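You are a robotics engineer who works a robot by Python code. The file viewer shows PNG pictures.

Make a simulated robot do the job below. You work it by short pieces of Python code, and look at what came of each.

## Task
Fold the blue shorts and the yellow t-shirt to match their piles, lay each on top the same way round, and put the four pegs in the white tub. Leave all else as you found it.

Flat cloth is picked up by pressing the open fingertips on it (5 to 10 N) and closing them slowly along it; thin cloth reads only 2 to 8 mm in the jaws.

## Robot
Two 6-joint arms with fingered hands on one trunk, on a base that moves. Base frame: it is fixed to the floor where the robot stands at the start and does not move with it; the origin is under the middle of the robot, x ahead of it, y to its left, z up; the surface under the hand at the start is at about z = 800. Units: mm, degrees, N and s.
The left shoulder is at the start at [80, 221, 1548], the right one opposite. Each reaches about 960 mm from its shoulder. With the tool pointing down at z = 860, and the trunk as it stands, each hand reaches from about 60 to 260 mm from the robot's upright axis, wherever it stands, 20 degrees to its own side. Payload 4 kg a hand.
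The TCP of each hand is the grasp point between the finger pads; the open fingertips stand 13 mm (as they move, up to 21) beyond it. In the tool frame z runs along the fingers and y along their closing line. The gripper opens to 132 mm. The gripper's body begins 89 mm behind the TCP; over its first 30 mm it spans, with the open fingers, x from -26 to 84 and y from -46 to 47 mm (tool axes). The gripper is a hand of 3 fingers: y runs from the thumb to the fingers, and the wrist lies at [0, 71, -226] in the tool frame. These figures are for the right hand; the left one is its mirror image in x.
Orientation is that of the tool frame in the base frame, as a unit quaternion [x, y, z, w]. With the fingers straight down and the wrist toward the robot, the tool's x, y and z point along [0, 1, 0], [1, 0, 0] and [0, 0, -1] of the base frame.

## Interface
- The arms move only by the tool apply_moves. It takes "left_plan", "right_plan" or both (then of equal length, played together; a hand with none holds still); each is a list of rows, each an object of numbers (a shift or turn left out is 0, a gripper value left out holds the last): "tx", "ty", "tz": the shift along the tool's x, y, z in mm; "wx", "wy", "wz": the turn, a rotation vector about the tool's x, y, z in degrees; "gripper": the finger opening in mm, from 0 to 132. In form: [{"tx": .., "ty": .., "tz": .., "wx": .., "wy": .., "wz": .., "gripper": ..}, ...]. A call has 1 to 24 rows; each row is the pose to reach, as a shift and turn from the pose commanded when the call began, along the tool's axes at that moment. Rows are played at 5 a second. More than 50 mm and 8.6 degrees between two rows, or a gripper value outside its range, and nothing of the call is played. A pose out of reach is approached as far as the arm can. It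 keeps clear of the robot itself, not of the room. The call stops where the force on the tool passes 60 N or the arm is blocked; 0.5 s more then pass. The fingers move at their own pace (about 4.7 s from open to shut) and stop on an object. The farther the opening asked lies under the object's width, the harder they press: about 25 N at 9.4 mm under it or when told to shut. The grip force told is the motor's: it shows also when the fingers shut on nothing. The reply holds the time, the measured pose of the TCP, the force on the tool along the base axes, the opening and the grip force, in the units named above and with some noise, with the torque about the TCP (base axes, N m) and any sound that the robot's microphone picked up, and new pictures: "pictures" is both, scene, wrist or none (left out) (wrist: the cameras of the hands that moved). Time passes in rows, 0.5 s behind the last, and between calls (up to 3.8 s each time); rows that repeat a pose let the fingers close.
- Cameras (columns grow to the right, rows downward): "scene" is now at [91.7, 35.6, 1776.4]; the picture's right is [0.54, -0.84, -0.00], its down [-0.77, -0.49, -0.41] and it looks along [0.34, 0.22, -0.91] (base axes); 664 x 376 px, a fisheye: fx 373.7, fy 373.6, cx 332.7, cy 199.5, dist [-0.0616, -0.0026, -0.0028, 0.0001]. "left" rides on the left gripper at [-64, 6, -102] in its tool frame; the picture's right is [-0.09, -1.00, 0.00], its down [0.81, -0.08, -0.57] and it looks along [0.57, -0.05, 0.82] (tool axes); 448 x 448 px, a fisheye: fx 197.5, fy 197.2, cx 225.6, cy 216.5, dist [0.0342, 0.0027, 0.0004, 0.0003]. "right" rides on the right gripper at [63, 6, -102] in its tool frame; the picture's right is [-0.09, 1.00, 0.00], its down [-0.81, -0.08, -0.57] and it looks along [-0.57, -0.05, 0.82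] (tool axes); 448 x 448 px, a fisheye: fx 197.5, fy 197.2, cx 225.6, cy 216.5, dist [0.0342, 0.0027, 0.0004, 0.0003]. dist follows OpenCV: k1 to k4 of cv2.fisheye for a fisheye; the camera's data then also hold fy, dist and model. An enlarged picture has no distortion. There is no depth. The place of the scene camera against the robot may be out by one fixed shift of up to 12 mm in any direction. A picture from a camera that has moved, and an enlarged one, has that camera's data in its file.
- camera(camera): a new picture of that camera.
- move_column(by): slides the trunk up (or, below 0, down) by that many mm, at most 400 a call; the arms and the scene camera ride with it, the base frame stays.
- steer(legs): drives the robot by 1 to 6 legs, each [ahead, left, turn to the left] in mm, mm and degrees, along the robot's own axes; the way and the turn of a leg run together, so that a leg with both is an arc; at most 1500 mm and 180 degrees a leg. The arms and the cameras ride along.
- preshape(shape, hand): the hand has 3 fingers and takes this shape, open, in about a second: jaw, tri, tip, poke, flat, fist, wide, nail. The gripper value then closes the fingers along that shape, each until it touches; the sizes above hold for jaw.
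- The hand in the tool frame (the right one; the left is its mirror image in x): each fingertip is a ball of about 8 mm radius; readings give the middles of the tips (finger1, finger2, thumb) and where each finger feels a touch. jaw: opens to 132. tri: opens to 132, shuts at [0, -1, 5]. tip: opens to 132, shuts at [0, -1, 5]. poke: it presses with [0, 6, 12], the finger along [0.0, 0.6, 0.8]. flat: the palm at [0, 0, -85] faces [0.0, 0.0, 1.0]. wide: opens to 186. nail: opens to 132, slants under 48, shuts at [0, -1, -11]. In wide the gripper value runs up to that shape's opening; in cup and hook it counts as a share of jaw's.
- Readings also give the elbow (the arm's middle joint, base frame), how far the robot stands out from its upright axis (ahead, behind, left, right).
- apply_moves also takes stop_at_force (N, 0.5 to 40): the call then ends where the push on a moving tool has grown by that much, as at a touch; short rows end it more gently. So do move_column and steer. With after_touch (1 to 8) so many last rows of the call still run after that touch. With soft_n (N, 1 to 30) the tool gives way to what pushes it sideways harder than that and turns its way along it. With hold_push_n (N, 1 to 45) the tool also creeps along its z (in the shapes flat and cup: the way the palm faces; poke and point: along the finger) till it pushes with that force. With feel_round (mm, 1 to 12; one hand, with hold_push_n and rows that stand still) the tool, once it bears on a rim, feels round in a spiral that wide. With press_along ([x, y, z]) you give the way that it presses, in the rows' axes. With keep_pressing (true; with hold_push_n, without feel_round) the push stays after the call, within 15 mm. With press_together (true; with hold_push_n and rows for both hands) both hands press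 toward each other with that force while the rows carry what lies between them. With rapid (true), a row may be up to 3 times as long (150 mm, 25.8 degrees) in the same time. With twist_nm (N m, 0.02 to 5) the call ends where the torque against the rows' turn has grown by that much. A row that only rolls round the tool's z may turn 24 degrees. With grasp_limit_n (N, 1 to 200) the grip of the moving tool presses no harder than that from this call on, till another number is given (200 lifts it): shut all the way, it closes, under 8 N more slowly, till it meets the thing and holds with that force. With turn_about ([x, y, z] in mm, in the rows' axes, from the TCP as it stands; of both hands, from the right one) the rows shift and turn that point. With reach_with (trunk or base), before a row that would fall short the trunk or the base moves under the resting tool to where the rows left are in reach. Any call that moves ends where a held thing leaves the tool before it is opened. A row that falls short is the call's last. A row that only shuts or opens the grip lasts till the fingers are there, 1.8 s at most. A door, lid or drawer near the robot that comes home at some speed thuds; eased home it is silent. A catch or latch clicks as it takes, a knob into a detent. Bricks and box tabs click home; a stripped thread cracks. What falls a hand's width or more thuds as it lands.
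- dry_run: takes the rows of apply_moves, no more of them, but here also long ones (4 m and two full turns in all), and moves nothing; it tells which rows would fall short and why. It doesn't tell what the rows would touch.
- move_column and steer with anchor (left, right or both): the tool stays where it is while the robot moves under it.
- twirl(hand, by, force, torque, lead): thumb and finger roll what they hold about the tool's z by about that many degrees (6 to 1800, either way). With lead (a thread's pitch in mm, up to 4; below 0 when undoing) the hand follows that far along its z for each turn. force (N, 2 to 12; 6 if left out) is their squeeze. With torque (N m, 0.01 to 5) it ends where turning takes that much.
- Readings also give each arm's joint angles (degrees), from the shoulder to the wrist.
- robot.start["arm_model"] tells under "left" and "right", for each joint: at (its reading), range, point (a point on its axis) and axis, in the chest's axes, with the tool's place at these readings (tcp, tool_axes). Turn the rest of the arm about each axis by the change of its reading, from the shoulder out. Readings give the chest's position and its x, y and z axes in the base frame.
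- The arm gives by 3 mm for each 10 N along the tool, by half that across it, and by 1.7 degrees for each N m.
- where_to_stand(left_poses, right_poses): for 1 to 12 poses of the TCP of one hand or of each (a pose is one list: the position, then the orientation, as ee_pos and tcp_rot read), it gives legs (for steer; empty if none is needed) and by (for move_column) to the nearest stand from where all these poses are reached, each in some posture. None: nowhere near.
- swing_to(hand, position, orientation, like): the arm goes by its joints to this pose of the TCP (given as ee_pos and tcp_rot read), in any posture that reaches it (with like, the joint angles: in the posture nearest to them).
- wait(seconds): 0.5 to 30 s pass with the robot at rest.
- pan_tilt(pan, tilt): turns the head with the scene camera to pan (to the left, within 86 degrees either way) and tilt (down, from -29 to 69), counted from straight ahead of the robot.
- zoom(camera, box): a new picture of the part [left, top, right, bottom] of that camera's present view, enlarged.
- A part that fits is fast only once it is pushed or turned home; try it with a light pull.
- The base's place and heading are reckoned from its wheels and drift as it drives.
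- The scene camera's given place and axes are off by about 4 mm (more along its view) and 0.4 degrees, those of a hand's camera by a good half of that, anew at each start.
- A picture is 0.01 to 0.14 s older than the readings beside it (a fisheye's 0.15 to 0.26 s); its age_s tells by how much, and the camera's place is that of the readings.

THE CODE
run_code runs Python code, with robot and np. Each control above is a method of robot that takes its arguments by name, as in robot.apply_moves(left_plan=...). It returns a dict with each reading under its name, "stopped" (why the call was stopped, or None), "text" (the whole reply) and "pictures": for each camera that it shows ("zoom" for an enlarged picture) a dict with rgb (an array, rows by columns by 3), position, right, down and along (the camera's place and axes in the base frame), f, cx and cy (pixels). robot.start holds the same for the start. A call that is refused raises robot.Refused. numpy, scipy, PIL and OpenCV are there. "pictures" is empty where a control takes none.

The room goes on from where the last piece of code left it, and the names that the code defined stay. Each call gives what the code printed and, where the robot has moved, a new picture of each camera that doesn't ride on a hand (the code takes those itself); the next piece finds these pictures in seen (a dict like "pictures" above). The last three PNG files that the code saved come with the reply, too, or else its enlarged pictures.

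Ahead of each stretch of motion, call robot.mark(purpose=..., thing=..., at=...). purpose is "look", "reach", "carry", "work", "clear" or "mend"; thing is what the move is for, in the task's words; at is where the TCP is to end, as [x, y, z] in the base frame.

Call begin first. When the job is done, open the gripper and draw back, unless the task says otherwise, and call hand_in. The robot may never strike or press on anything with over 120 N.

Request:
begin()

```text
The code runs in /workdir/runs/start0.
clock: 0.0
left_ee_pos: [728.3, 221.2, 1017.5]
left_tcp_rot: [0.685, 0.685, 0.174, 0.174]
left_force: [0.0, 0.0, 0.0]
left_torque: [0.0, 0.0, 0.0]
left_grip_width: 132.0
left_grasp_force: 0.0
left_shape: jaw
left_fingertips: [[-12.1, 74.2, 5.5], [12.0, 74.3, 4.7], [0.6, -74.9, 3.8]]
left_joint angles: [0.0, 36.7, 0.0, 56.7, 0.0, -104.6, 0.0]
left_elbow: [334.0, 221.0, 1270.0]
right_ee_pos: [622.0, -96.5, 973.3]
right_tcp_rot: [0.707, 0.707, -0.001, -0.001]
right_force: [0.0, 0.0, 0.0]
right_torque: [0.0, 0.0, 0.0]
right_grip_width: 132.0
right_grasp_force: 0.1
right_shape: jaw
right_fingertips: [[12.9, 73.1, 5.0], [-11.7, 74.2, 5.1], [0.1, -74.5, 4.6]]
right_joint angles: [-11.5, 46.1, 0.0, 30.8, 8.2, -116.0, 12.4]
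right_elbow: [371.0, -162.0, 1316.0]
trunk travel left (down, up): [-801.0, 39.0]
robot x, y, heading: [1.6, 0.8, 0.2]
stands out: [810.0, 290.0, 290.0, 300.0]
chest position: [5.8, 0.6, 1548.3]
chest axes: [[1.0, 0.0, -0.0037], [0.0, 1.0, -0.0004], [0.0037, 0.0004, 1.0]]
head pan, tilt: [32.4, 65.7]
at 0 s; pictures: scene
```

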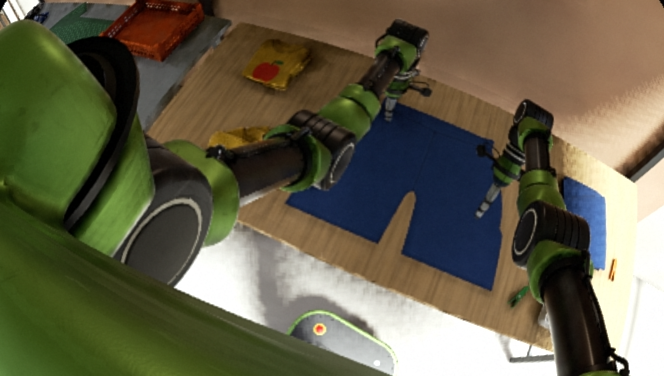

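```python
import json, numpy as np
from PIL import Image
print(robot.start.keys())
for k,v in robot.start.items():
    if k not in('pictures','text'): print(k,v)
p=robot.start['pictures']['scene']
print({k:v for k,v in p.items() if k!='rgb'})
def sv(p,n,s=1):
    im=Image.fromarray(p['rgb'])
    if s!=1: im=im.resize((int(im.width*s),int(im.height*s)),Image.LANCZOS)
    im.save(n)
sv(p,'s.png',2)
l=robot.camera(camera='left');r=robot.camera(camera='right')
sv(l['pictures']['left'],'l.png',2);sv(r['pictures']['right'],'r.png',2)
print(l['text'])
```

```text
dict_keys(['stopped', 'text', 'clock', 'left_ee_pos', 'left_tcp_rot', 'left_force', 'left_torque', 'left_grip_width', 'left_grasp_force', 'left_shape', 'left_fingertips', 'left_joint angles', 'left_elbow', 'right_ee_pos', 'right_tcp_rot', 'right_force', 'right_torque', 'right_grip_width', 'right_grasp_force', 'right_shape', 'right_fingertips', 'right_joint angles', 'right_elbow', 'trunk travel left (down, up)', 'robot x, y, heading', 'stands out', 'chest position', 'chest axes', 'head pan, tilt', 'pictures', 'arm_model'])
stopped None
clock 0.0
left_ee_pos [728.3, 221.2, 1017.5]
left_tcp_rot [0.685, 0.685, 0.174, 0.174]
left_force [0.0, 0.0, 0.0]
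left_torque [0.0, 0.0, 0.0]
left_grip_width 132.0
left_grasp_force 0.0
left_shape jaw
left_fingertips [[-12.1, 74.2, 5.5], [12.0, 74.3, 4.7], [0.6, -74.9, 3.8]]
left_joint angles [0.0, 36.7, 0.0, 56.7, 0.0, -104.6, 0.0]
left_elbow [334.0, 221.0, 1270.0]
right_ee_pos [622.0, -96.5, 973.3]
right_tcp_rot [0.707, 0.707, -0.001, -0.001]
right_force [0.0, 0.0, 0.0]
right_torque [0.0, 0.0, 0.0]
right_grip_width 132.0
right_grasp_force 0.1
right_shape jaw
right_fingertips [[12.9, 73.1, 5.0], [-11.7, 74.2, 5.1], [0.1, -74.5, 4.6]]
right_joint angles [-11.5, 46.1, 0.0, 30.8, 8.2, -116.0, 12.4]
right_elbow [371.0, -162.0, 1316.0]
trunk travel left (down, up) [-801.0, 39.0]
robot x, y, heading [1.6, 0.8, 0.2]
stands out [810.0, 290.0, 290.0, 300.0]
chest position [5.8, 0.6, 1548.3]
chest axes [[1.0, 0.0, -0.0037], [0.0, 1.0, -0.0004], [0.0037, 0.0004, 1.0]]
head pan, tilt [32.4, 65.7]
arm_model {'left': {'at': [0.0, 36.66, 0.0, 56.66, -0.01, -104.57, -0.02], 'range': [[-107.0, 107.0], [-66.0, 124.0], [0.0, 0.0], [2.0, 147.0], [-164.0, 164.0], [-115.0, 115.0], [-172.0, 172.0]], 'point': [[73.8, 220.2, 104.1], [74.2, 220.3, 0.5], [141.7, 220.3, -89.5], [329.6, 220.3, -276.7], [441.2, 220.3, -307.8], [673.3, 220.3, -293.5], [659.9, 220.4, -362.2]], 'axis': [[-0.0037, -0.0004, 1.0], [-0.0001, -1.0, -0.0004], [0.0, 0.0, 0.0], [-0.0001, -1.0, -0.0004], [-0.9981, 0.0001, -0.0617], [-0.0001, -1.0, -0.0005], [0.1914, -0.0005, 0.9815]], 'slides': [False, False, False, False, False, False, False], 'tcp': [720.7, 220.4, -525.1], 'tool_axes': [[0.0003, 1.0, 0.0004], [0.8749, -0.0005, 0.4843], [0.4843, 0.0002, -0.8749]]}, 'right': {'at': [-11.5, 46.1, 0.0, 30.82, 8.2, -116.02, 12.43], 'range': [[-107.0, 107.0], [-66.0, 124.0], [0.0, 0.0], [2.0, 147.0], [-164.0, 164.0], [-115.0, 115.0], [-172.0, 172.0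]], 'point': [[73.8, -221.4, 103.9], [74.2, -221.4, 0.3], [154.0, -205.2, -77.4], [365.7, -162.2, -231.2], [462.0, -142.7, -292.6], [684.1, -97.5, -344.3], [639.4, -97.4, -398.2]], 'axis': [[0.0037, 0.0004, -1.0], [0.1993, -0.9799, 0.0004], [0.0, 0.0, 0.0], [0.1993, -0.9799, 0.0004], [0.9554, 0.1942, -0.2226], [0.1662, -0.9763, -0.1386], [-0.6385, 0.0006, -0.7696]], 'slides': [False, False, False, False, False, False, False], 'tcp': [614.7, -97.3, -570.3], 'tool_axes': [[-0.0005, 1.0, 0.0011], [1.0, 0.0005, 0.0055], [0.0055, 0.0012, -1.0]]}}
{'position': array([  91.7,   35.6, 1776.4]), 'right': array([ 0.536 , -0.8442, -0.0017]), 'down': array([-0.771 , -0.4887, -0.4084]), 'along': array([ 0.3439,  0.2202, -0.9128]), 'f': 373.7, 'cx': 332.7, 'cy': 199.5, 'fy': 373.6, 'dist': array([-0.0616, -0.0026, -0.0028,  0.0001]), 'model': 'fisheye', 'age_s': 0.182}
taken
at 0 s; pictures: s.png, l.png, r.png
```

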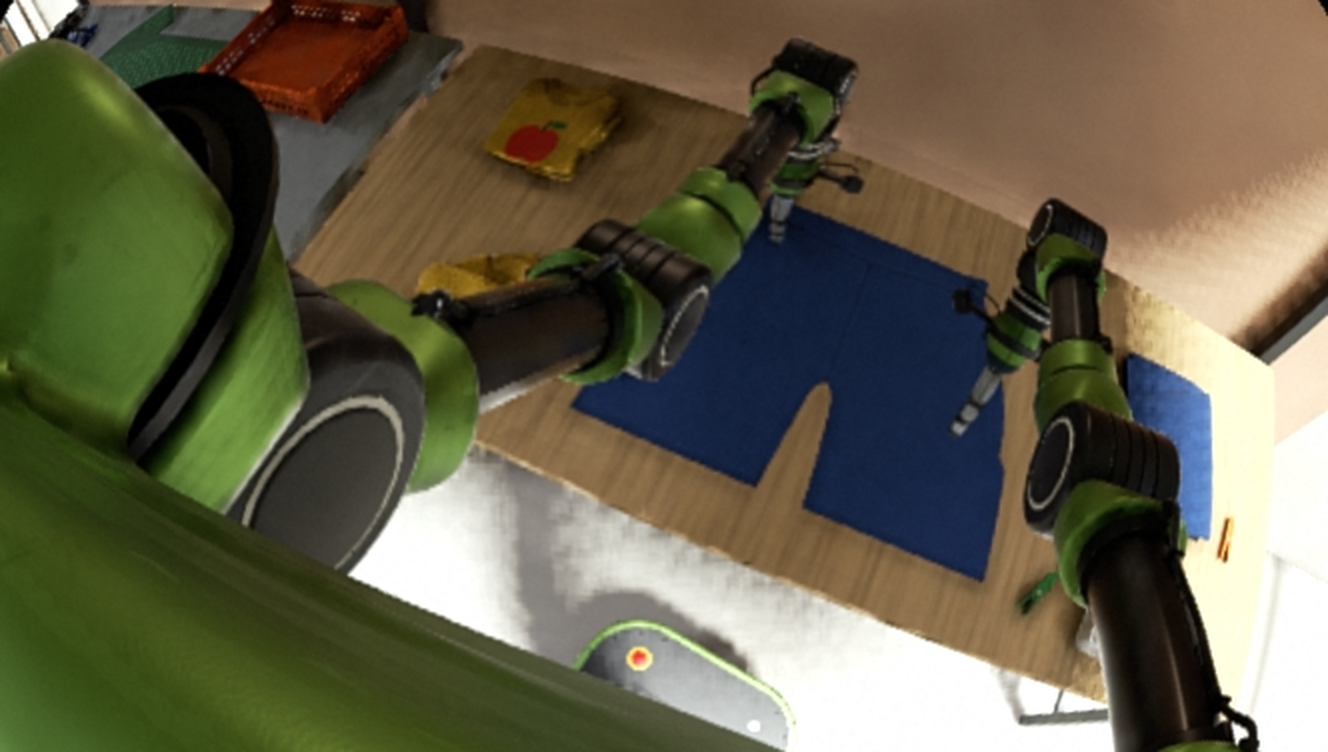

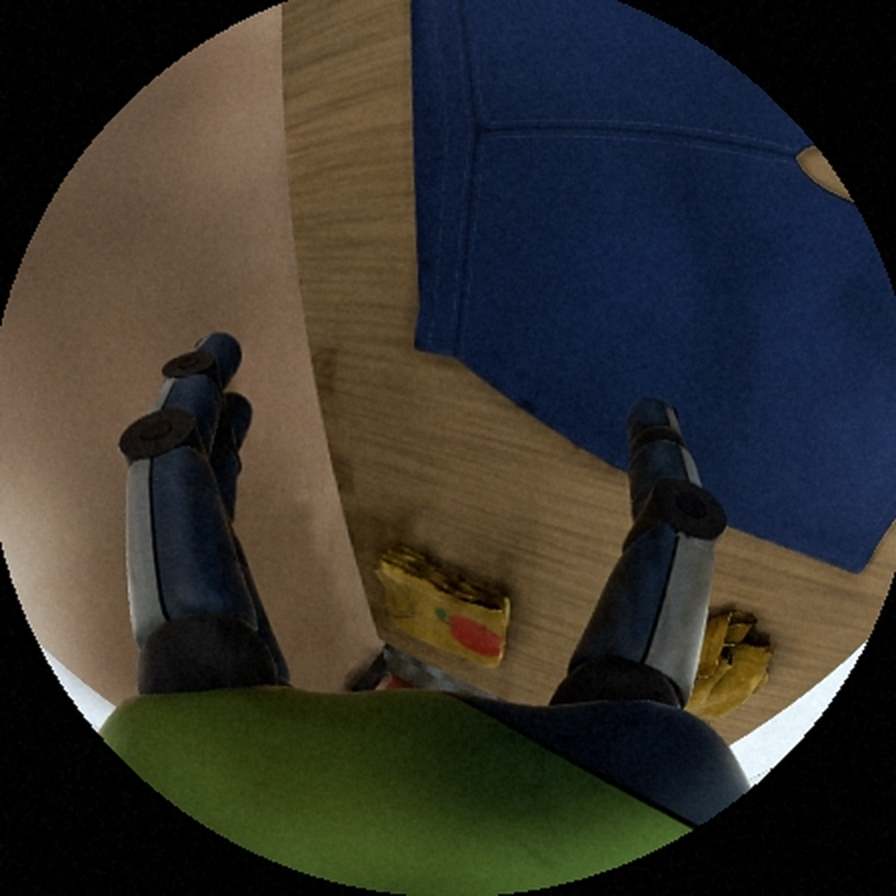

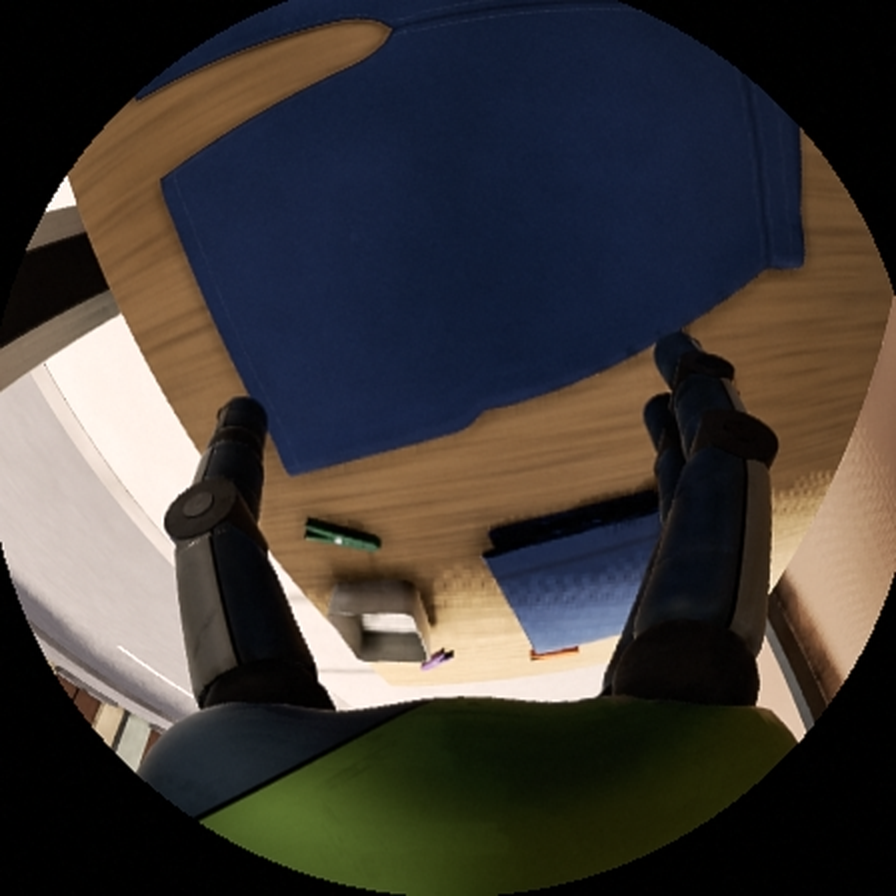

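```python
def zoom(cam,box,n):
    z=robot.zoom(camera=cam,box=box)['pictures']['zoom']
    sv(z,n); return z
z1=zoom('scene',[225,25,325,105],'z1.png')
z2=zoom('left',[170,250,290,370],'z2.png')
z3=zoom('left',[320,280,420,380],'z3.png')
print({k:(v if k!='rgb' else v.shape) for k,v in z1.items()})
```

```text
{'position': array([  91.7,   35.6, 1776.4]), 'right': array([ 0.536 , -0.8442, -0.0017]), 'down': array([-0.771 , -0.4887, -0.4084]), 'along': array([ 0.3439,  0.2202, -0.9128]), 'f': 2153.9, 'cx': 709.1, 'cy': 1185.9, 'age_s': 0.182, 'rgb': (664, 664, 3)}
at 0 s; pictures: z1.png, z2.png, z3.png
```

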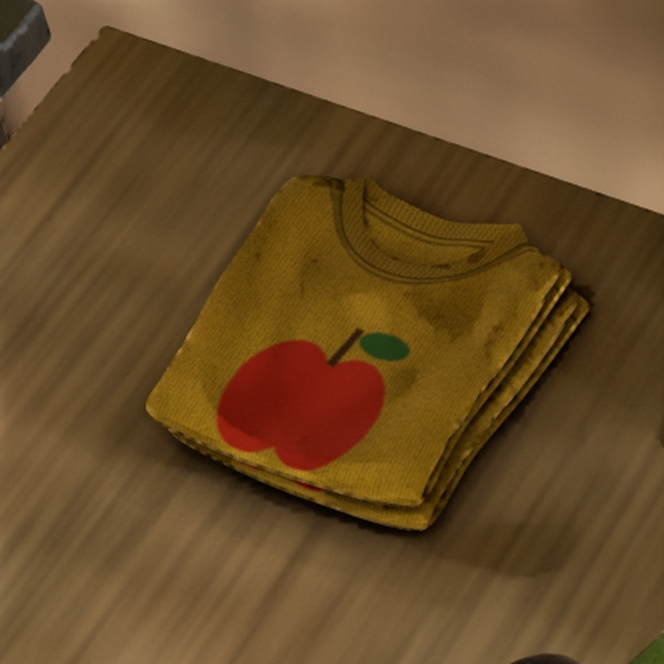

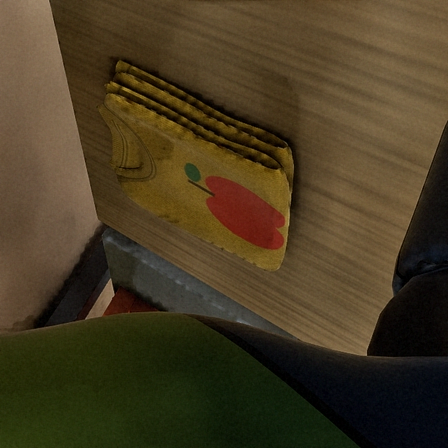

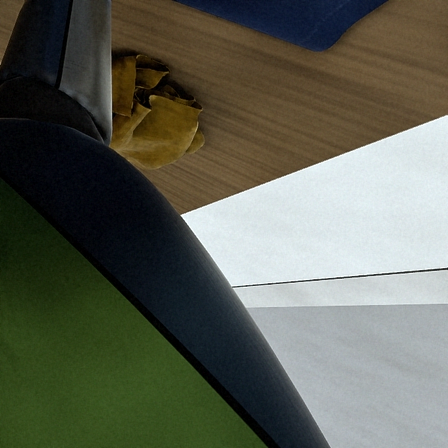

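```python
z1=zoom('right',[230,220,350,340],'z1.png')
z2=zoom('right',[140,245,250,355],'z2.png')
z3=zoom('scene',[490,160,650,360],'z3.png')
```

```text
at 0 s; pictures: z1.png, z2.png, z3.png
```

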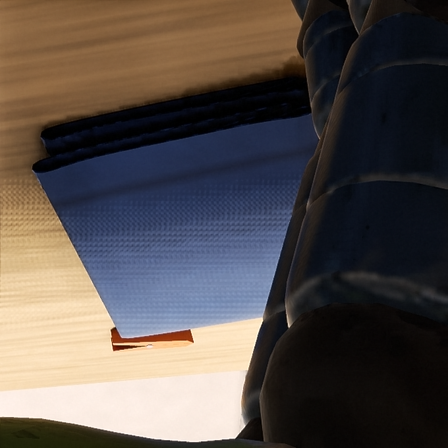

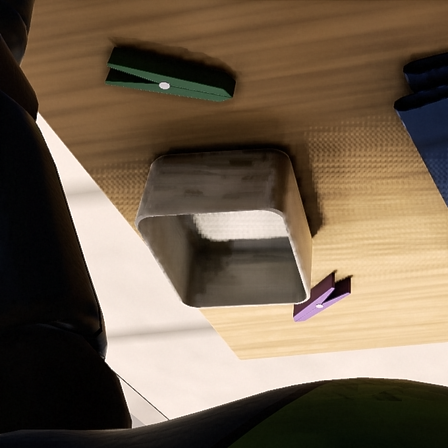

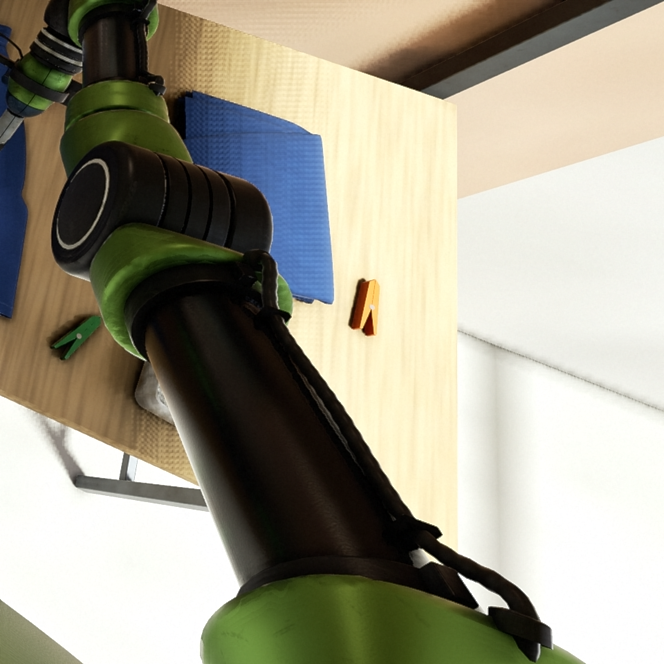

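```python
import cv2
from scipy.spatial.transform import Rotation as R, Slerp
from PIL import ImageDraw
def ray(p,u,v):
    x=(u-p['cx'])/p['f']; y=(v-p['cy'])/p.get('fy',p['f'])
    if p.get('model')=='fisheye':
        td=np.hypot(x,y); t=td; k=p['dist']
        for _ in range(20):
            t=td/(1+k[0]*t**2+k[1]*t**4+k[2]*t**6+k[3]*t**8)
        s=np.sin(t)/max(td,1e-9); d=np.array([x*s,y*s,np.cos(t)])
    else: d=np.array([x,y,1.])
    w=d[0]*np.array(p['right'])+d[1]*np.array(p['down'])+d[2]*np.array(p['along'])
    return w/np.linalg.norm(w)
def hit(p,u,v,z=800):
    d=ray(p,u,v);o=np.array(p['position']);return o+d*(z-o[2])/d[2]
def proj(p,P):
    P=np.asarray(P,float)-np.array(p['position'])
    x=P@np.array(p['right']);y=P@np.array(p['down']);z=P@np.array(p['along'])
    if p.get('model')=='fisheye':
        r=np.hypot(x,y);t=np.arctan2(r,z);k=p['dist']
        td=t*(1+k[0]*t**2+k[1]*t**4+k[2]*t**6+k[3]*t**8);s=td/np.maximum(r,1e-9)
        return np.stack([p['cx']+p['f']*x*s,p['cy']+p.get('fy',p['f'])*y*s],-1)
    z=np.where(z>1,z,1e-6)
    return np.stack([p['cx']+p['f']*x/z,p['cy']+p['f']*y/z],-1)
def tri(obs):
    A=np.zeros((3,3));b=np.zeros(3)
    for p,u,v in obs:
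        d=ray(p,u,v);M=np.eye(3)-np.outer(d,d);A+=M;b+=M@np.array(p['position'])
    X=np.linalg.solve(A,b)
    return X,[round(float(np.linalg.norm(np.cross(X-np.array(p['position']),ray(p,u,v)))),1) for p,u,v in obs]
def ortho(p,xr,yr,z=800,s=1.0):
    xs=np.arange(xr[1],xr[0],-1/s);ys=np.arange(yr[1],yr[0],-1/s)
    X,Y=np.meshgrid(xs,ys,indexing='ij')
    uv=proj(p,np.stack([X,Y,np.full_like(X,z)],-1)).astype(np.float32)
    return cv2.remap(p['rgb'],uv[...,0],uv[...,1],cv2.INTER_CUBIC)
def grid(img,xr,yr,s,name,step=50,gain=1.0,pts=[]):
    if gain!=1: img=(255*(img/255.)**(1/gain)).astype(np.uint8)
    im=Image.fromarray(img).convert('RGB');d=ImageDraw.Draw(im,'RGBA')
    for x in range(int(np.ceil(xr[0]/step)*step),int(xr[1])+1,step):
        r=(xr[1]-x)*s;d.line([(0,r),(im.width,r)],fill=(255,255,255,55));d.text((2,r-10),str(x),fill=(0,255,255,255))
    for y in range(int(np.ceil(yr[0]/step)*step),int(yr[1])+1,step):
        c=(yr[1]-y)*s;d.line([(c,0),(c,im.height)],fill=(255,255,255,55));d.text((c+2,2),str(y),fill=(0,255,255,255))
    for q in pts:
        r=(xr[1]-q[0])*s;c=(yr[1]-q[1])*s;d.ellipse([c-3,r-3,c+3,r+3],outline=(255,0,255,255))
    im.save(name)
def top(p,xr,yr,name,z=800,s=1.0,step=50,gain=1.0,pts=[]):
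    img=ortho(p,xr,yr,z,s);grid(img,xr,yr,s,name,step,gain,pts);return img
P0=robot.start['pictures']['scene'];L0=l['pictures']['left'];R0=r['pictures']['right']
top(P0,(100,1100),(-900,1200),'t.png',s=0.7,step=100)
print(tri([(P0,825/2,383/2),(L0,797/2,153/2),(R0,390/2,30/2)]))
print(tri([(P0,983/2,580/2),(R0,290/2,474/2)]))
print(tri([(P0,571/2,405/2),(L0,862/2,573/2)]))
print(tri([(P0,987/2,281/2),(R0,803/2,266/2)]))
```

```text
(array([603.34270714,  80.09643423, 804.38506356]), [6.4, 2.9, 4.3])
(array([ 457.5723846 , -253.60782158,  812.38260062]), [1.6, 1.6])
(array([374.48396319, 371.97377874, 809.71944412]), [5.0, 5.0])
(array([961.59285008, -80.67477331, 768.18488417]), [5.9, 5.9])
at 0 s; pictures: t.png
```

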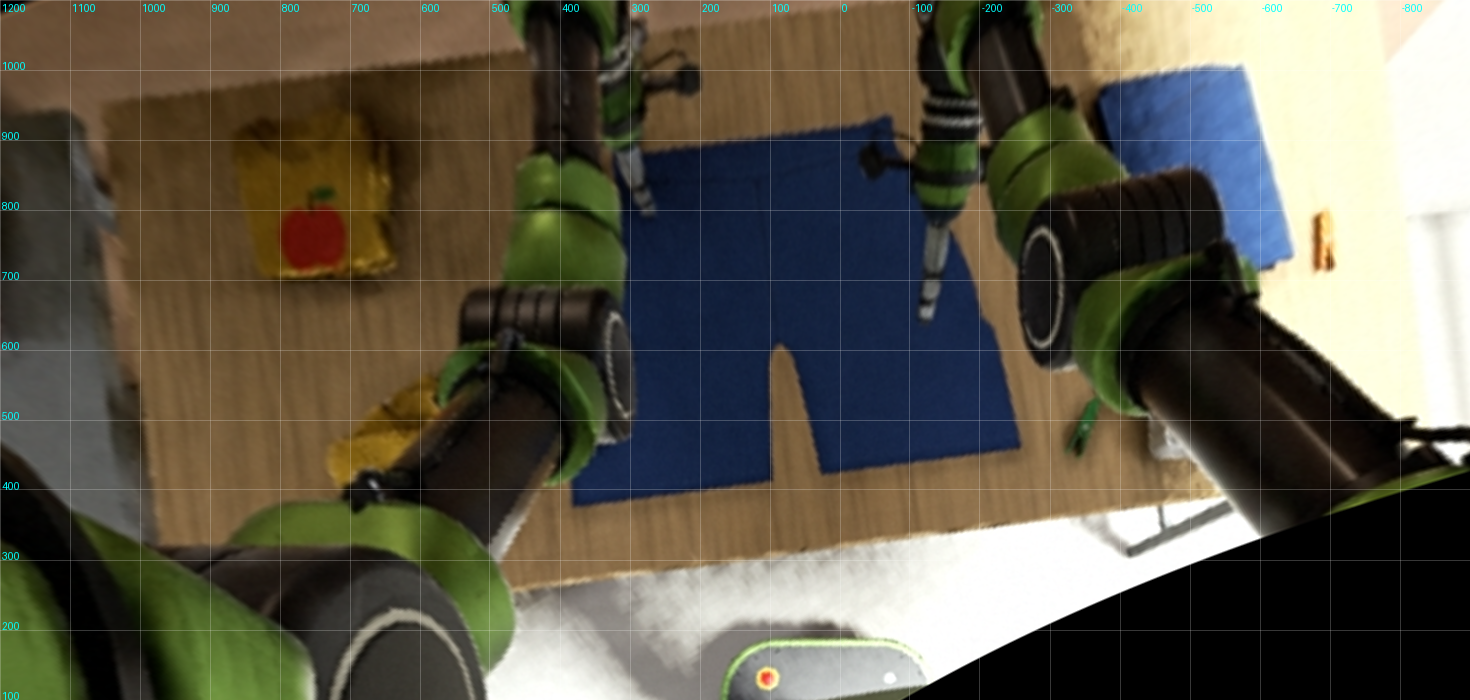

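```python
from scipy.optimize import least_squares
AM=robot.start['arm_model']
IDX=[0,1,3,4,5,6]
def fk(hand,q,pts=False):
    m=AM[hand];Rm=np.eye(3);t=np.zeros(3);P=[]
    for i in range(7):
        P.append(Rm@np.array(m['point'][i])+t)
        if i==2: continue
        a=np.array(m['axis'][i]);a=a/np.linalg.norm(a);p=np.array(m['point'][i])
        Ri=R.from_rotvec(a*np.radians(q[i]-m['at'][i])).as_matrix()
        t=t+Rm@(p-Ri@p);Rm=Rm@Ri
    pos=Rm@np.array(m['tcp'])+t;Ro=Rm@np.array(m['tool_axes']).T
    return (pos,Ro,P) if pts else (pos,Ro)
def ik(hand,pos,Ro,q0):
    m=AM[hand];lo=np.array([m['range'][i][0] for i in IDX]);hi=np.array([m['range'][i][1] for i in IDX])
    def f(x):
        q=np.zeros(7);q[IDX]=x;p,Rr=fk(hand,q)
        return np.r_[p-pos,R.from_matrix(Rr@Ro.T).as_rotvec()*300]
    s=least_squares(f,np.clip(np.array(q0,float)[IDX],lo+.1,hi-.1),bounds=(lo,hi),max_nfev=60)
    q=np.zeros(7);q[IDX]=s.x;return q,float(np.linalg.norm(s.fun))
def orient(yaw,pitch=0,roll=0,tilt=None):
    # yaw: heading of tool y (thumb->fingers) from base +x; pitch: fingers lean toward +tool y; roll about tool y
    R0_=np.array([[0,1,0],[1,0,0],[0,0,-1.]]).T
    M=R.from_euler('z',yaw,degrees=True).as_matrix()@R0_@R.from_euler('x',-pitch,degrees=True).as_matrix()@R.from_euler('y',roll,degrees=True).as_matrix()
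    return M
print(orient(0,29).round(2))
for ch in (1548,1400,1300,1200):
  print('chest',ch)
  for x in (400,550,700,850):
    out=[]
    for yaw in (0,45,90,135,-45,-90,-135):
        best=None
        for q0 in ([0,40,0,50,0,-100,0],[0,40,0,50,40,-70,-90],[0,40,0,50,-40,-70,90]):
            q,e=ik('right',np.array([x,-220,815-ch]),orient(yaw),q0)
            if best is None or e<best[1]-.5:best=(q,e)
        out.append(f"{yaw}:{'ok' if best[1]<2 else int(best[1])}")
    print(x,out)
```

```text
[[ 0.    0.87  0.48]
 [ 1.    0.    0.  ]
 [ 0.    0.48 -0.87]]
chest 1548
400 ['0:ok', '45:ok', '90:ok', '135:ok', '-45:ok', '-90:ok', '-135:ok']
550 ['0:20', '45:9', '90:ok', '135:ok', '-45:9', '-90:ok', '-135:ok']
700 ['0:114', '45:103', '90:75', '135:43', '-45:103', '-90:75', '-135:43']
850 ['0:217', '45:206', '90:178', '135:149', '-45:206', '-90:178', '-135:149']
chest 1400
400 ['0:102', '45:58', '90:ok', '135:ok', '-45:57', '-90:ok', '-135:ok']
550 ['0:49', '45:26', '90:ok', '135:ok', '-45:25', '-90:ok', '-135:ok']
700 ['0:49', '45:36', '90:3', '135:ok', '-45:36', '-90:3', '-135:ok']
850 ['0:158', '45:145', '90:112', '135:78', '-45:145', '-90:112', '-135:77']
chest 1300
400 ['0:164', '45:115', '90:10', '135:ok', '-45:114', '-90:9', '-135:ok']
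550 ['0:89', '45:96', '90:ok', '135:ok', '-45:96', '-90:ok', '-135:ok']
700 ['0:17', '45:3', '90:ok', '135:ok', '-45:3', '-90:ok', '-135:ok']
850 ['0:129', '45:115', '90:80', '135:43', '-45:115', '-90:80', '-135:42']
chest 1200
400 ['0:220', '45:168', '90:62', '135:ok', '-45:167', '-90:61', '-135:ok']
550 ['0:140', '45:134', '90:34', '135:ok', '-45:134', '-90:34', '-135:ok']
700 ['0:20', '45:17', '90:ok', '135:ok', '-45:17', '-90:ok', '-135:ok']
850 ['0:110', '45:95', '90:58', '135:19', '-45:95', '-90:58', '-135:19']
at 0 s; pictures: none, as the robot has not moved
```

```python
za=zoom('scene',[545,165,625,285],'z1.png')
zb=zoom('right',[235,235,335,335],'z2.png')
top(R0,(300,1100),(-850,-50),'t.png',z=830,s=1.0,step=50,gain=1.6)
```

```text
at 0 s; pictures: z1.png, z2.png, t.png
```

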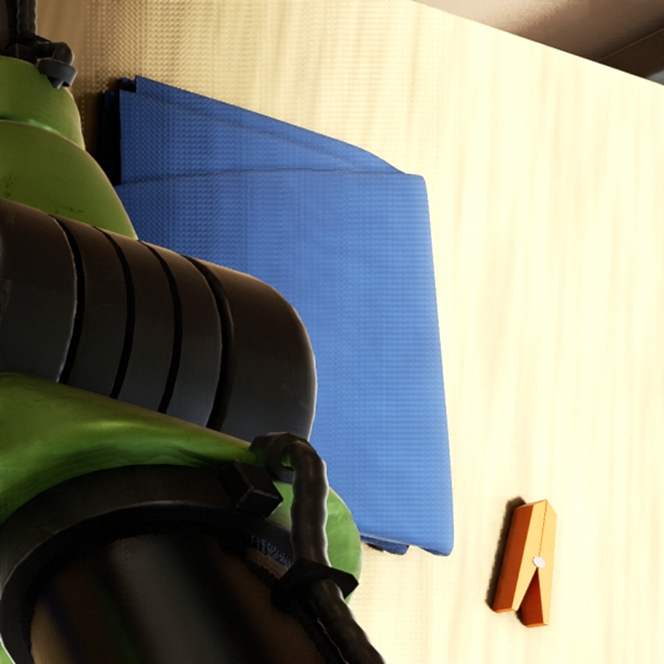

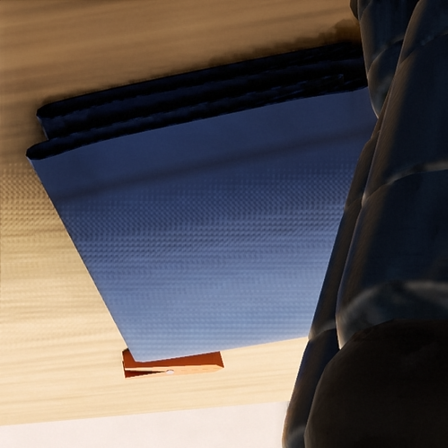

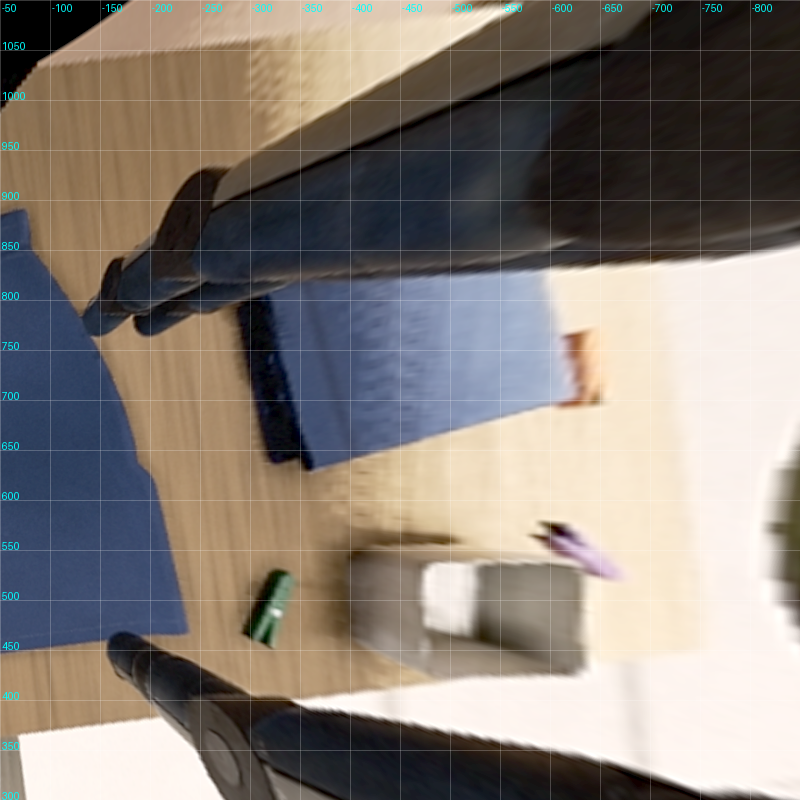

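```python
from scipy.interpolate import PchipInterpolator
ST=dict(robot.start)
def upd(r):
    global LAST
    LAST=r
    for k,v in r.items():
        if k not in('pictures','text'): ST[k]=v
    return r
def pose(h): return np.array(ST[h+'_ee_pos'],float),R.from_quat(ST[h+'_tcp_rot']).as_matrix()
def show(r=None):
    r=r or LAST
    for h in('left','right'):
        p,M=pose(h)
        print(h,p.round(1),'yaw',round(np.degrees(np.arctan2(M[1,1],M[0,1]))),'z',M[:,2].round(2),'F',ST[h+'_force'],'w',ST[h+'_grip_width'],'g',ST[h+'_grasp_force'],'q',np.round(ST[h+'_joint angles']).astype(int).tolist())
    print('t',ST['clock'],'base',ST['robot x, y, heading'],'chest',ST['chest position'][2],'stopped:',r.get('stopped'))
    known=set(robot.start.keys())
    for k in r:
        if k not in known: print('  ',k,r[k])
def row(p0,M0,p,M,g=None):
    t=M0.T@(p-p0);w=R.from_matrix(M0.T@M).as_rotvec(degrees=True)
    d=dict(tx=t[0],ty=t[1],tz=t[2],wx=w[0],wy=w[1],wz=w[2]);d={k:float(v) for k,v in d.items()}
    if g is not None:d['gripper']=float(g)
    return d
def path(wps,step=40,ang=7.5,ease=True,n=None):
    # wps: {hand:[(pos,M,grip),...]} equal length; smooth curve from the present pose
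    hs=list(wps);K=len(wps[hs[0]]);W={}
    for h in hs:
        p,M=pose(h);L=[(p,M,None)]
        for w in wps[h]:
            w=list(w)+[None]*(3-len(w))
            L.append((L[-1][0] if w[0] is None else np.array(w[0],float),L[-1][1] if w[1] is None else w[1],w[2]))
        W[h]=L
    d=[max(1e-3,max(max(np.linalg.norm(W[h][i+1][0]-W[h][i][0])/step,R.from_matrix(W[h][i][1].T@W[h][i+1][1]).magnitude()*57.3/ang) for h in hs)) for i in range(K)]
    T=np.r_[0,np.cumsum(d)];N=n or max(1,int(np.ceil(T[-1]))+(1 if ease and T[-1]>2 else 0))
    while True:
        s=np.arange(1,N+1)/N
        if ease and N>3:
            v=np.ones(N);v[0]=.6;v[-1]=.45;s=np.cumsum(v)/v.sum()
        ts=np.minimum(s*T[-1],T[-1]);out={};ok=True
        for h in hs:
            P=PchipInterpolator(T,np.array([w[0] for w in W[h]]))(ts) if K>1 else W[h][0][0]+np.outer(s,W[h][1][0]-W[h][0][0])
            Q=Slerp(T,R.from_matrix([w[1] for w in W[h]]))(ts)
            G=[]
            for t in ts:
                i=min(K,max(1,int(np.searchsorted(T,t-1e-9))));G.append(W[h][i][2])
            out[h]=[(P[i],Q[i].as_matrix(),G[i]) for i in range(N)]
            seq=[W[h][0]]+out[h]
            for a,b in zip(seq,seq[1:]):
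                if np.linalg.norm(a[0]-b[0])>min(48,step*1.3) or R.from_matrix(a[1].T@b[1]).magnitude()*57.3>8.3: ok=False
        if ok:return out
        N+=1
def plans(out,i0=0,i1=None,base=None):
    kw={}
    for h in out:
        p0,M0=base[h] if base else pose(h)
        kw[h+'_plan']=[row(p0,M0,*x) for x in out[h][i0:i1]]
    return kw
def play(out,**kw):
    N=len(next(iter(out.values())));nc=int(np.ceil(N/24));b=np.linspace(0,N,nc+1).round().astype(int)
    for j in range(nc):
        k=dict(kw)
        if j<nc-1:k.pop('pictures',None)
        r=upd(robot.apply_moves(**plans(out,b[j],b[j+1]),**k))
        if r['stopped']:print('STOP',r['stopped']);break
    return r
def go(left=None,right=None,step=40,ang=7.5,ease=True,n=None,**kw):
    w={}
    if left is not None:w['left']=left
    if right is not None:w['right']=right
    return play(path(w,step,ang,ease,n),**kw)
def dry(left=None,right=None,step=40):
    w={}
    if left is not None:w['left']=left
    if right is not None:w['right']=right
    out=path(w,step);N=len(next(iter(out.values())))
    if N>24:
        ii=np.linspace(0,N-1,24).round().astype(int);out={h:[out[h][i] for i in ii] for h in out}
    r=robot.dry_run(**plans(out));print(N,'rows:',r['text'][:900]);return r
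dry(right=[([640,-40,1010],orient(-90))])
dry(right=[([600,-40,1010],orient(-60))])
print(robot.where_to_stand(left_poses=[[470,-240,815]+list(R.from_matrix(orient(97)).as_quat()),[392,365,815]+list(R.from_matrix(orient(97)).as_quat())],right_poses=[[910,-55,815]+list(R.from_matrix(orient(-83)).as_quat()),[865,290,815]+list(R.from_matrix(orient(-83)).as_quat())])['text'])
```

```text
14 rows: every row is in reach
right fingertips at the last pose, as now bent (base frame): [[649.0, -115.0, 1007.0], [625.0, -115.0, 1007.0], [637.0, 34.0, 1008.0]]
10 rows: right hand would fall short: row 2, 3, 4, 5 (row 2: joint 5 at its end (1 is at the shoulder); short by 9.0 mm and 7.0 degrees; another posture of the arm reaches the last pose; with reach_with the robot looks for a place from which the rows are in reach)
right fingertips at the last pose, as now bent (base frame): [[645.0, -99.0, 1007.0], [624.0, -111.0, 1007.0], [560.0, 24.0, 1008.0]]
legs: [[225.0, 0.0, 0.0], [0.0, 0.0, 60.0]]
by: -100.0
at 0 s; pictures: scene
```

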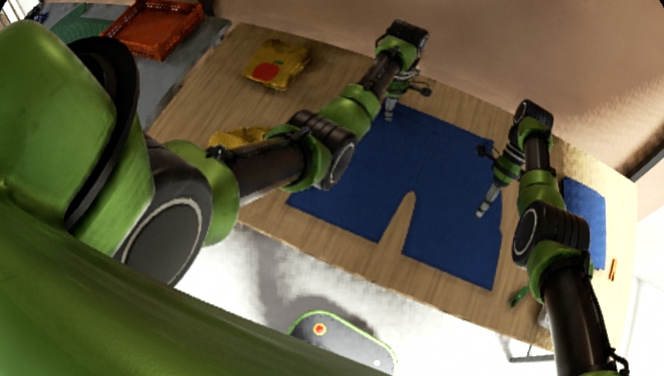

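```python
robot.mark(purpose='look',thing='pile of blue shorts',at=[640,-20,1010])
r=go(right=[([640,-20,1010],orient(-90))],pictures='wrist');show()
R1=r['pictures']['right'];sv(R1,'r.png',2)
r=upd(robot.pan_tilt(pan=-35,tilt=55));P1=r['pictures']['scene'];sv(P1,'s.png',2)
```

```text
left [ 728.3  221.1 1017.3] yaw 0 z [ 0.48  0.   -0.88] F [0.3, -0.2, 0.1] w 132.0 g 0.1 q [0, 37, 0, 56, 0, -104, 0]
right [ 637.4  -20.8 1011.8] yaw -90 z [ 0.01  0.   -1.  ] F [-0.9, -0.3, 0.2] w 132.0 g 0.2 q [-13, 30, 0, 65, 39, -86, 103]
t 4.0 base [1.6, 0.8, 0.2] chest 1548.3 stopped: None
   right joints allow a turn about the tool's z of [60.0, -80.0]
at 6 s; pictures: scene, r.png, s.png
```

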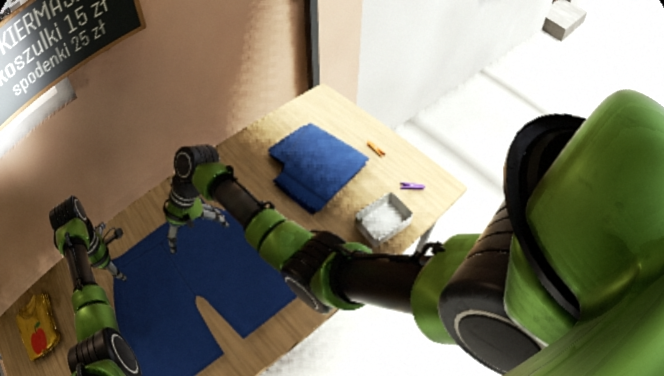

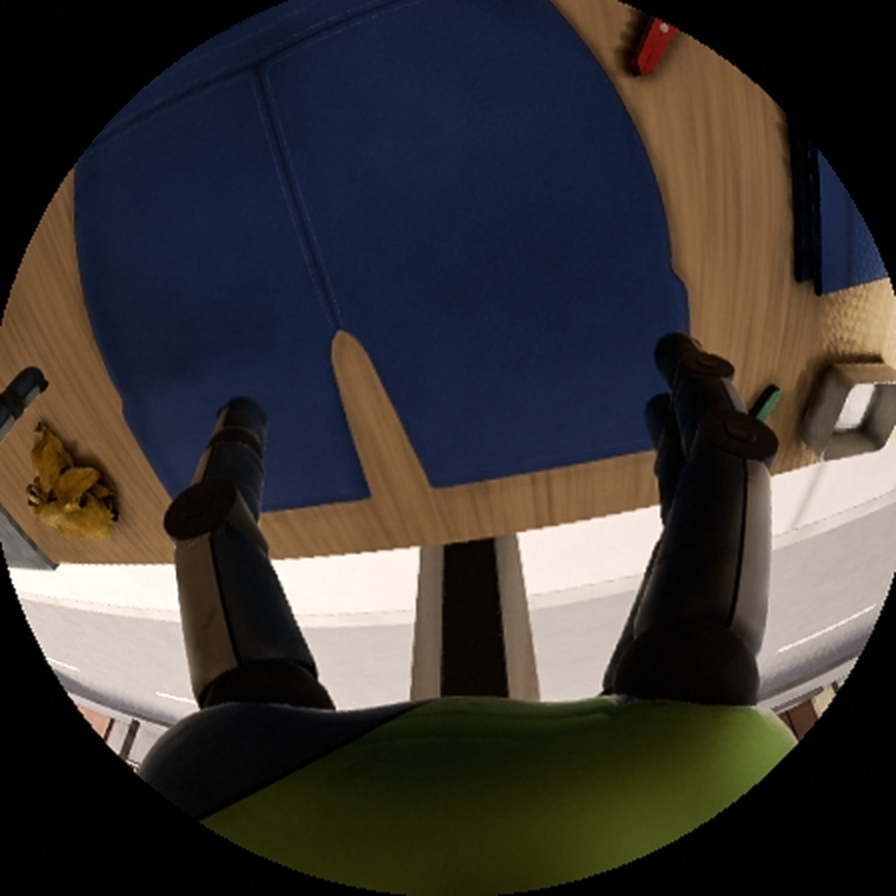

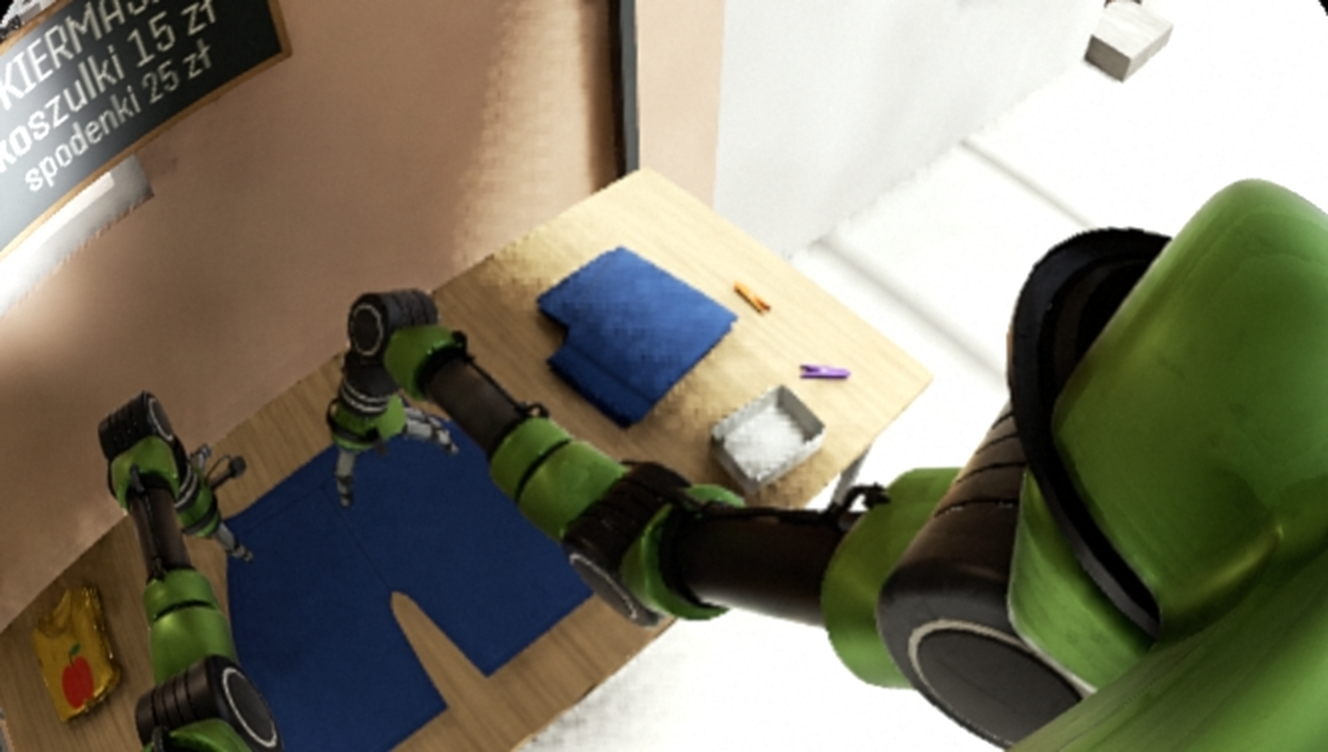

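```python
ZB=zoom('scene',[262,113,378,223],'z1.png')
top(ZB,(580,1060),(-720,-260),'t.png',z=828,s=2,step=50,gain=1.4)
ZH=zoom('right',[0,200,80,280],'z2.png')
```

```text
at 6 s; pictures: z1.png, t.png, z2.png
```

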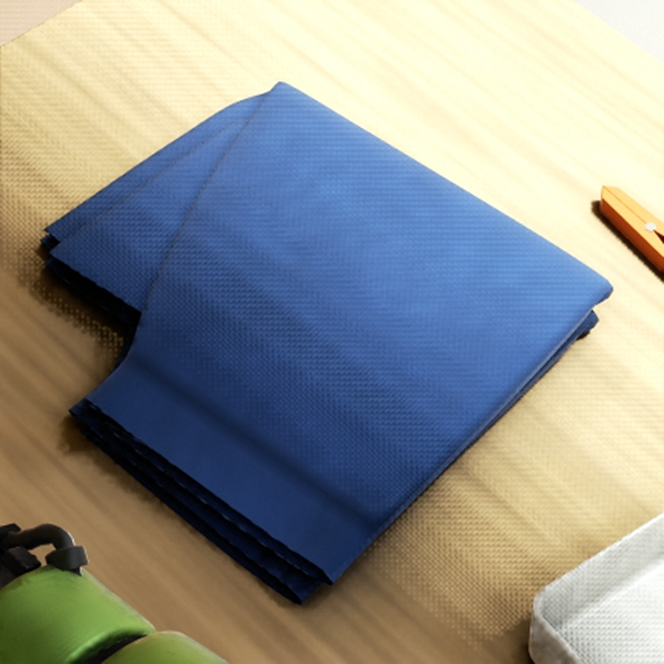

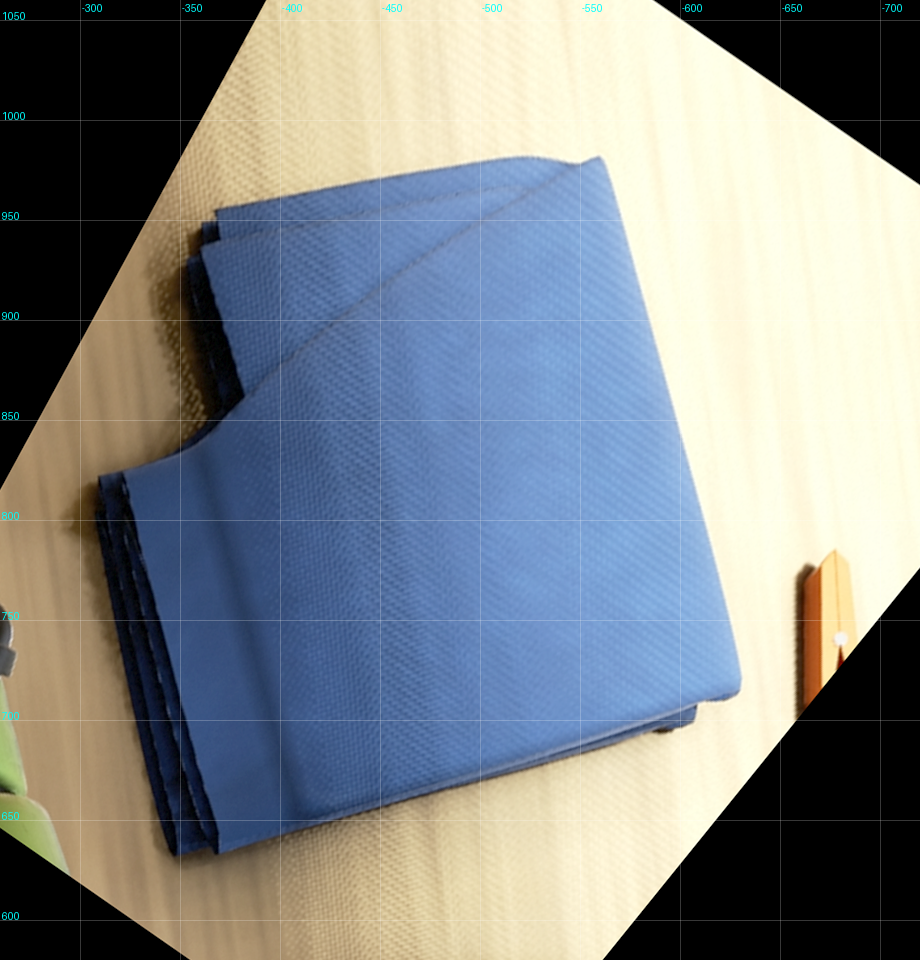

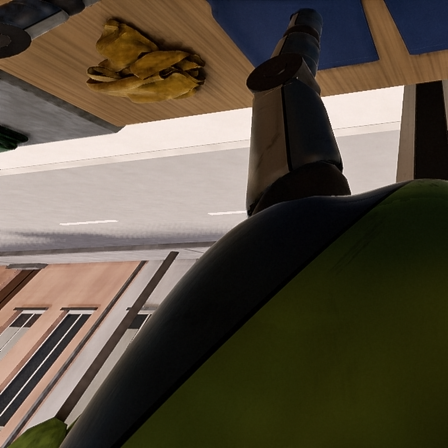

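```python
def rotm(a,t):
    K=np.array([[0,-a[2],a[1]],[a[2],0,-a[0]],[-a[1],a[0],0]]);return np.eye(3)+np.sin(t)*K+(1-np.cos(t))*K@K
MD={h:dict(ax=[np.array(AM[h]['axis'][i])/np.linalg.norm(AM[h]['axis'][i]) for i in IDX],pt=[np.array(AM[h]['point'][i]) for i in IDX],at=np.array(AM[h]['at'])[IDX],lo=np.array(AM[h]['range'])[IDX,0]+2,hi=np.array(AM[h]['range'])[IDX,1]-2,tcp=np.array(AM[h]['tcp']),T=R.from_matrix(np.array(AM[h]['tool_axes']).T).as_matrix()) for h in AM}
def fk6(h,q):
    m=MD[h];Rm=np.eye(3);t=np.zeros(3);P=[];A=[]
    for i in range(6):
        p=m['pt'][i];P.append(Rm@p+t);A.append(Rm@m['ax'][i]);Ri=rotm(m['ax'][i],np.radians(q[i]-m['at'][i]));t=t+Rm@(p-Ri@p);Rm=Rm@Ri
    return Rm@m['tcp']+t,Rm@m['T'],np.array(P),np.array(A)
def ik6(h,pos,Ro,q0,it=40):
    m=MD[h];q=np.clip(np.array(q0,float),m['lo'],m['hi'])
    for _ in range(it):
        p,M,P,A=fk6(h,q);e=np.r_[pos-p,cv2.Rodrigues(Ro@M.T)[0].ravel()*300];n=np.linalg.norm(e)
        if n<.5:break
        J=np.vstack([np.cross(A,p-P).T,A.T*300])
        dq=np.degrees(J.T@np.linalg.solve(J@J.T+(100+n*10)*np.eye(6),e));dq*=min(1,25/np.abs(dq).max())
        q=np.clip(q+dq,m['lo'],m['hi'])
    return q,n,P,p,M
def q6(h): return np.array(ST[h+'_joint angles'])[IDX]
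def Rz(a): return R.from_euler('z',a,degrees=True).as_matrix()
def body(h,P,p,M):
    S=[]
    for a,b,r_ in((P[1],P[2],65),(P[2],P[4],55),(P[4],p-M[:,2]*100,50),(p-M[:,2]*100,p,35)):
        for t in np.linspace(0,1,6):S.append(np.r_[a+(b-a)*t,r_])
    S.append(np.r_[p+M@np.array([70 if h=='right' else -70,6,-105]),22])
    return np.array(S)
def evalstand(st,traj,seeds=None,verbose=False):
    # st=(x,y,heading,chestz); traj={hand:[(pos,M)]}
    Q=Rz(-st[2]);o=np.array([st[0],st[1],st[3]])+Rz(st[2])@np.array([4,0,0]);worst=0;clr=1e9;tor=1e9;marg=1e9
    q={h:(seeds[h] if seeds else q6(h)) for h in traj};out=[]
    for i in range(len(next(iter(traj.values())))):
        B={}
        for h in traj:
            p,M=traj[h][i][:2];q[h],e,P,pp,MM=ik6(h,Q@(np.array(p)-o),Q@M,q[h]);worst=max(worst,e);B[h]=body(h,P,pp,MM)
            marg=min(marg,(q[h]-MD[h]['lo']).min(),(MD[h]['hi']-q[h]).min())
            b=B[h][4:];d=np.maximum(np.abs(b[:,:3]-[0,0,-150])-[130,140,330],0);tor=min(tor,(np.linalg.norm(d,axis=1)-b[:,3]).min())
            if verbose:print(i,h,q[h].round(),round(e,1),'elbow z',round(P[2][2]+st[3]))
        if len(B)==2:
            a,b=B['left'],B['right'];clr=min(clr,(np.linalg.norm(a[:,None,:3]-b[None,:,:3],axis=2)-a[:,None,3]-b[None,:,3]).min())
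        if worst>5 and not verbose:break
    return round(worst,1),round(clr),round(tor),round(marg)
TA=7.5;TO=np.array([310,51,0.])
def T(u,w,z=0): return TO+Rz(TA)@np.array([u,w,0])+[0,0,z]
def Ti(p): return Rz(-TA)@(np.array([p[0],p[1],0])-TO)
LHp,LWp,RHp,RWp=T(125,300),T(578,172),T(125,-300),T(578,-172)
def foldpath(a,b,hh,n=7): return [a+(b-a)*t+[0,0,815+hh*min(1,2.4*min(t,1-t))] for t in np.linspace(0,1,n)]
res=[]
import itertools,time
t0=time.time()
for u,w,hd,ch in itertools.product((-200,-120),(-300,-150,0,150,300),(-60,-40,-20,20,40,60),(1300,1400)):
    far,near=('right','left') if hd>0 else('left','right')
    yw={'left':97,'right':-83}
    traj={far:[(p,orient(yw[far])) for p in foldpath(LWp,RWp,130)],near:[(p,orient(yw[near])) for p in foldpath(LHp,RHp,230)]}
    s=T(u,w);e=evalstand((s[0],s[1],hd+TA,ch),traj,seeds={'right':[-13,30,65,39,-86,103],'left':[-13,30,65,39,-86,103]})
    if e[0]<5:res.append(((u,w,hd,ch),e))
print(time.time()-t0)
for x in res:print(x)
print(fk6('left',[-13,30,65,39,-86,103])[:2])
```

```text
1.5493521690368652
(array([ 624.81520106,   22.81084933, -536.94590571]), array([[-9.99971425e-01,  7.55960043e-03,  3.08655186e-05],
       [ 7.55961858e-03,  9.99971222e-01,  6.37623231e-04],
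       [-2.60444536e-05,  6.37838343e-04, -9.99999796e-01]]))
at 6 s; pictures: none, as the robot has not moved
```

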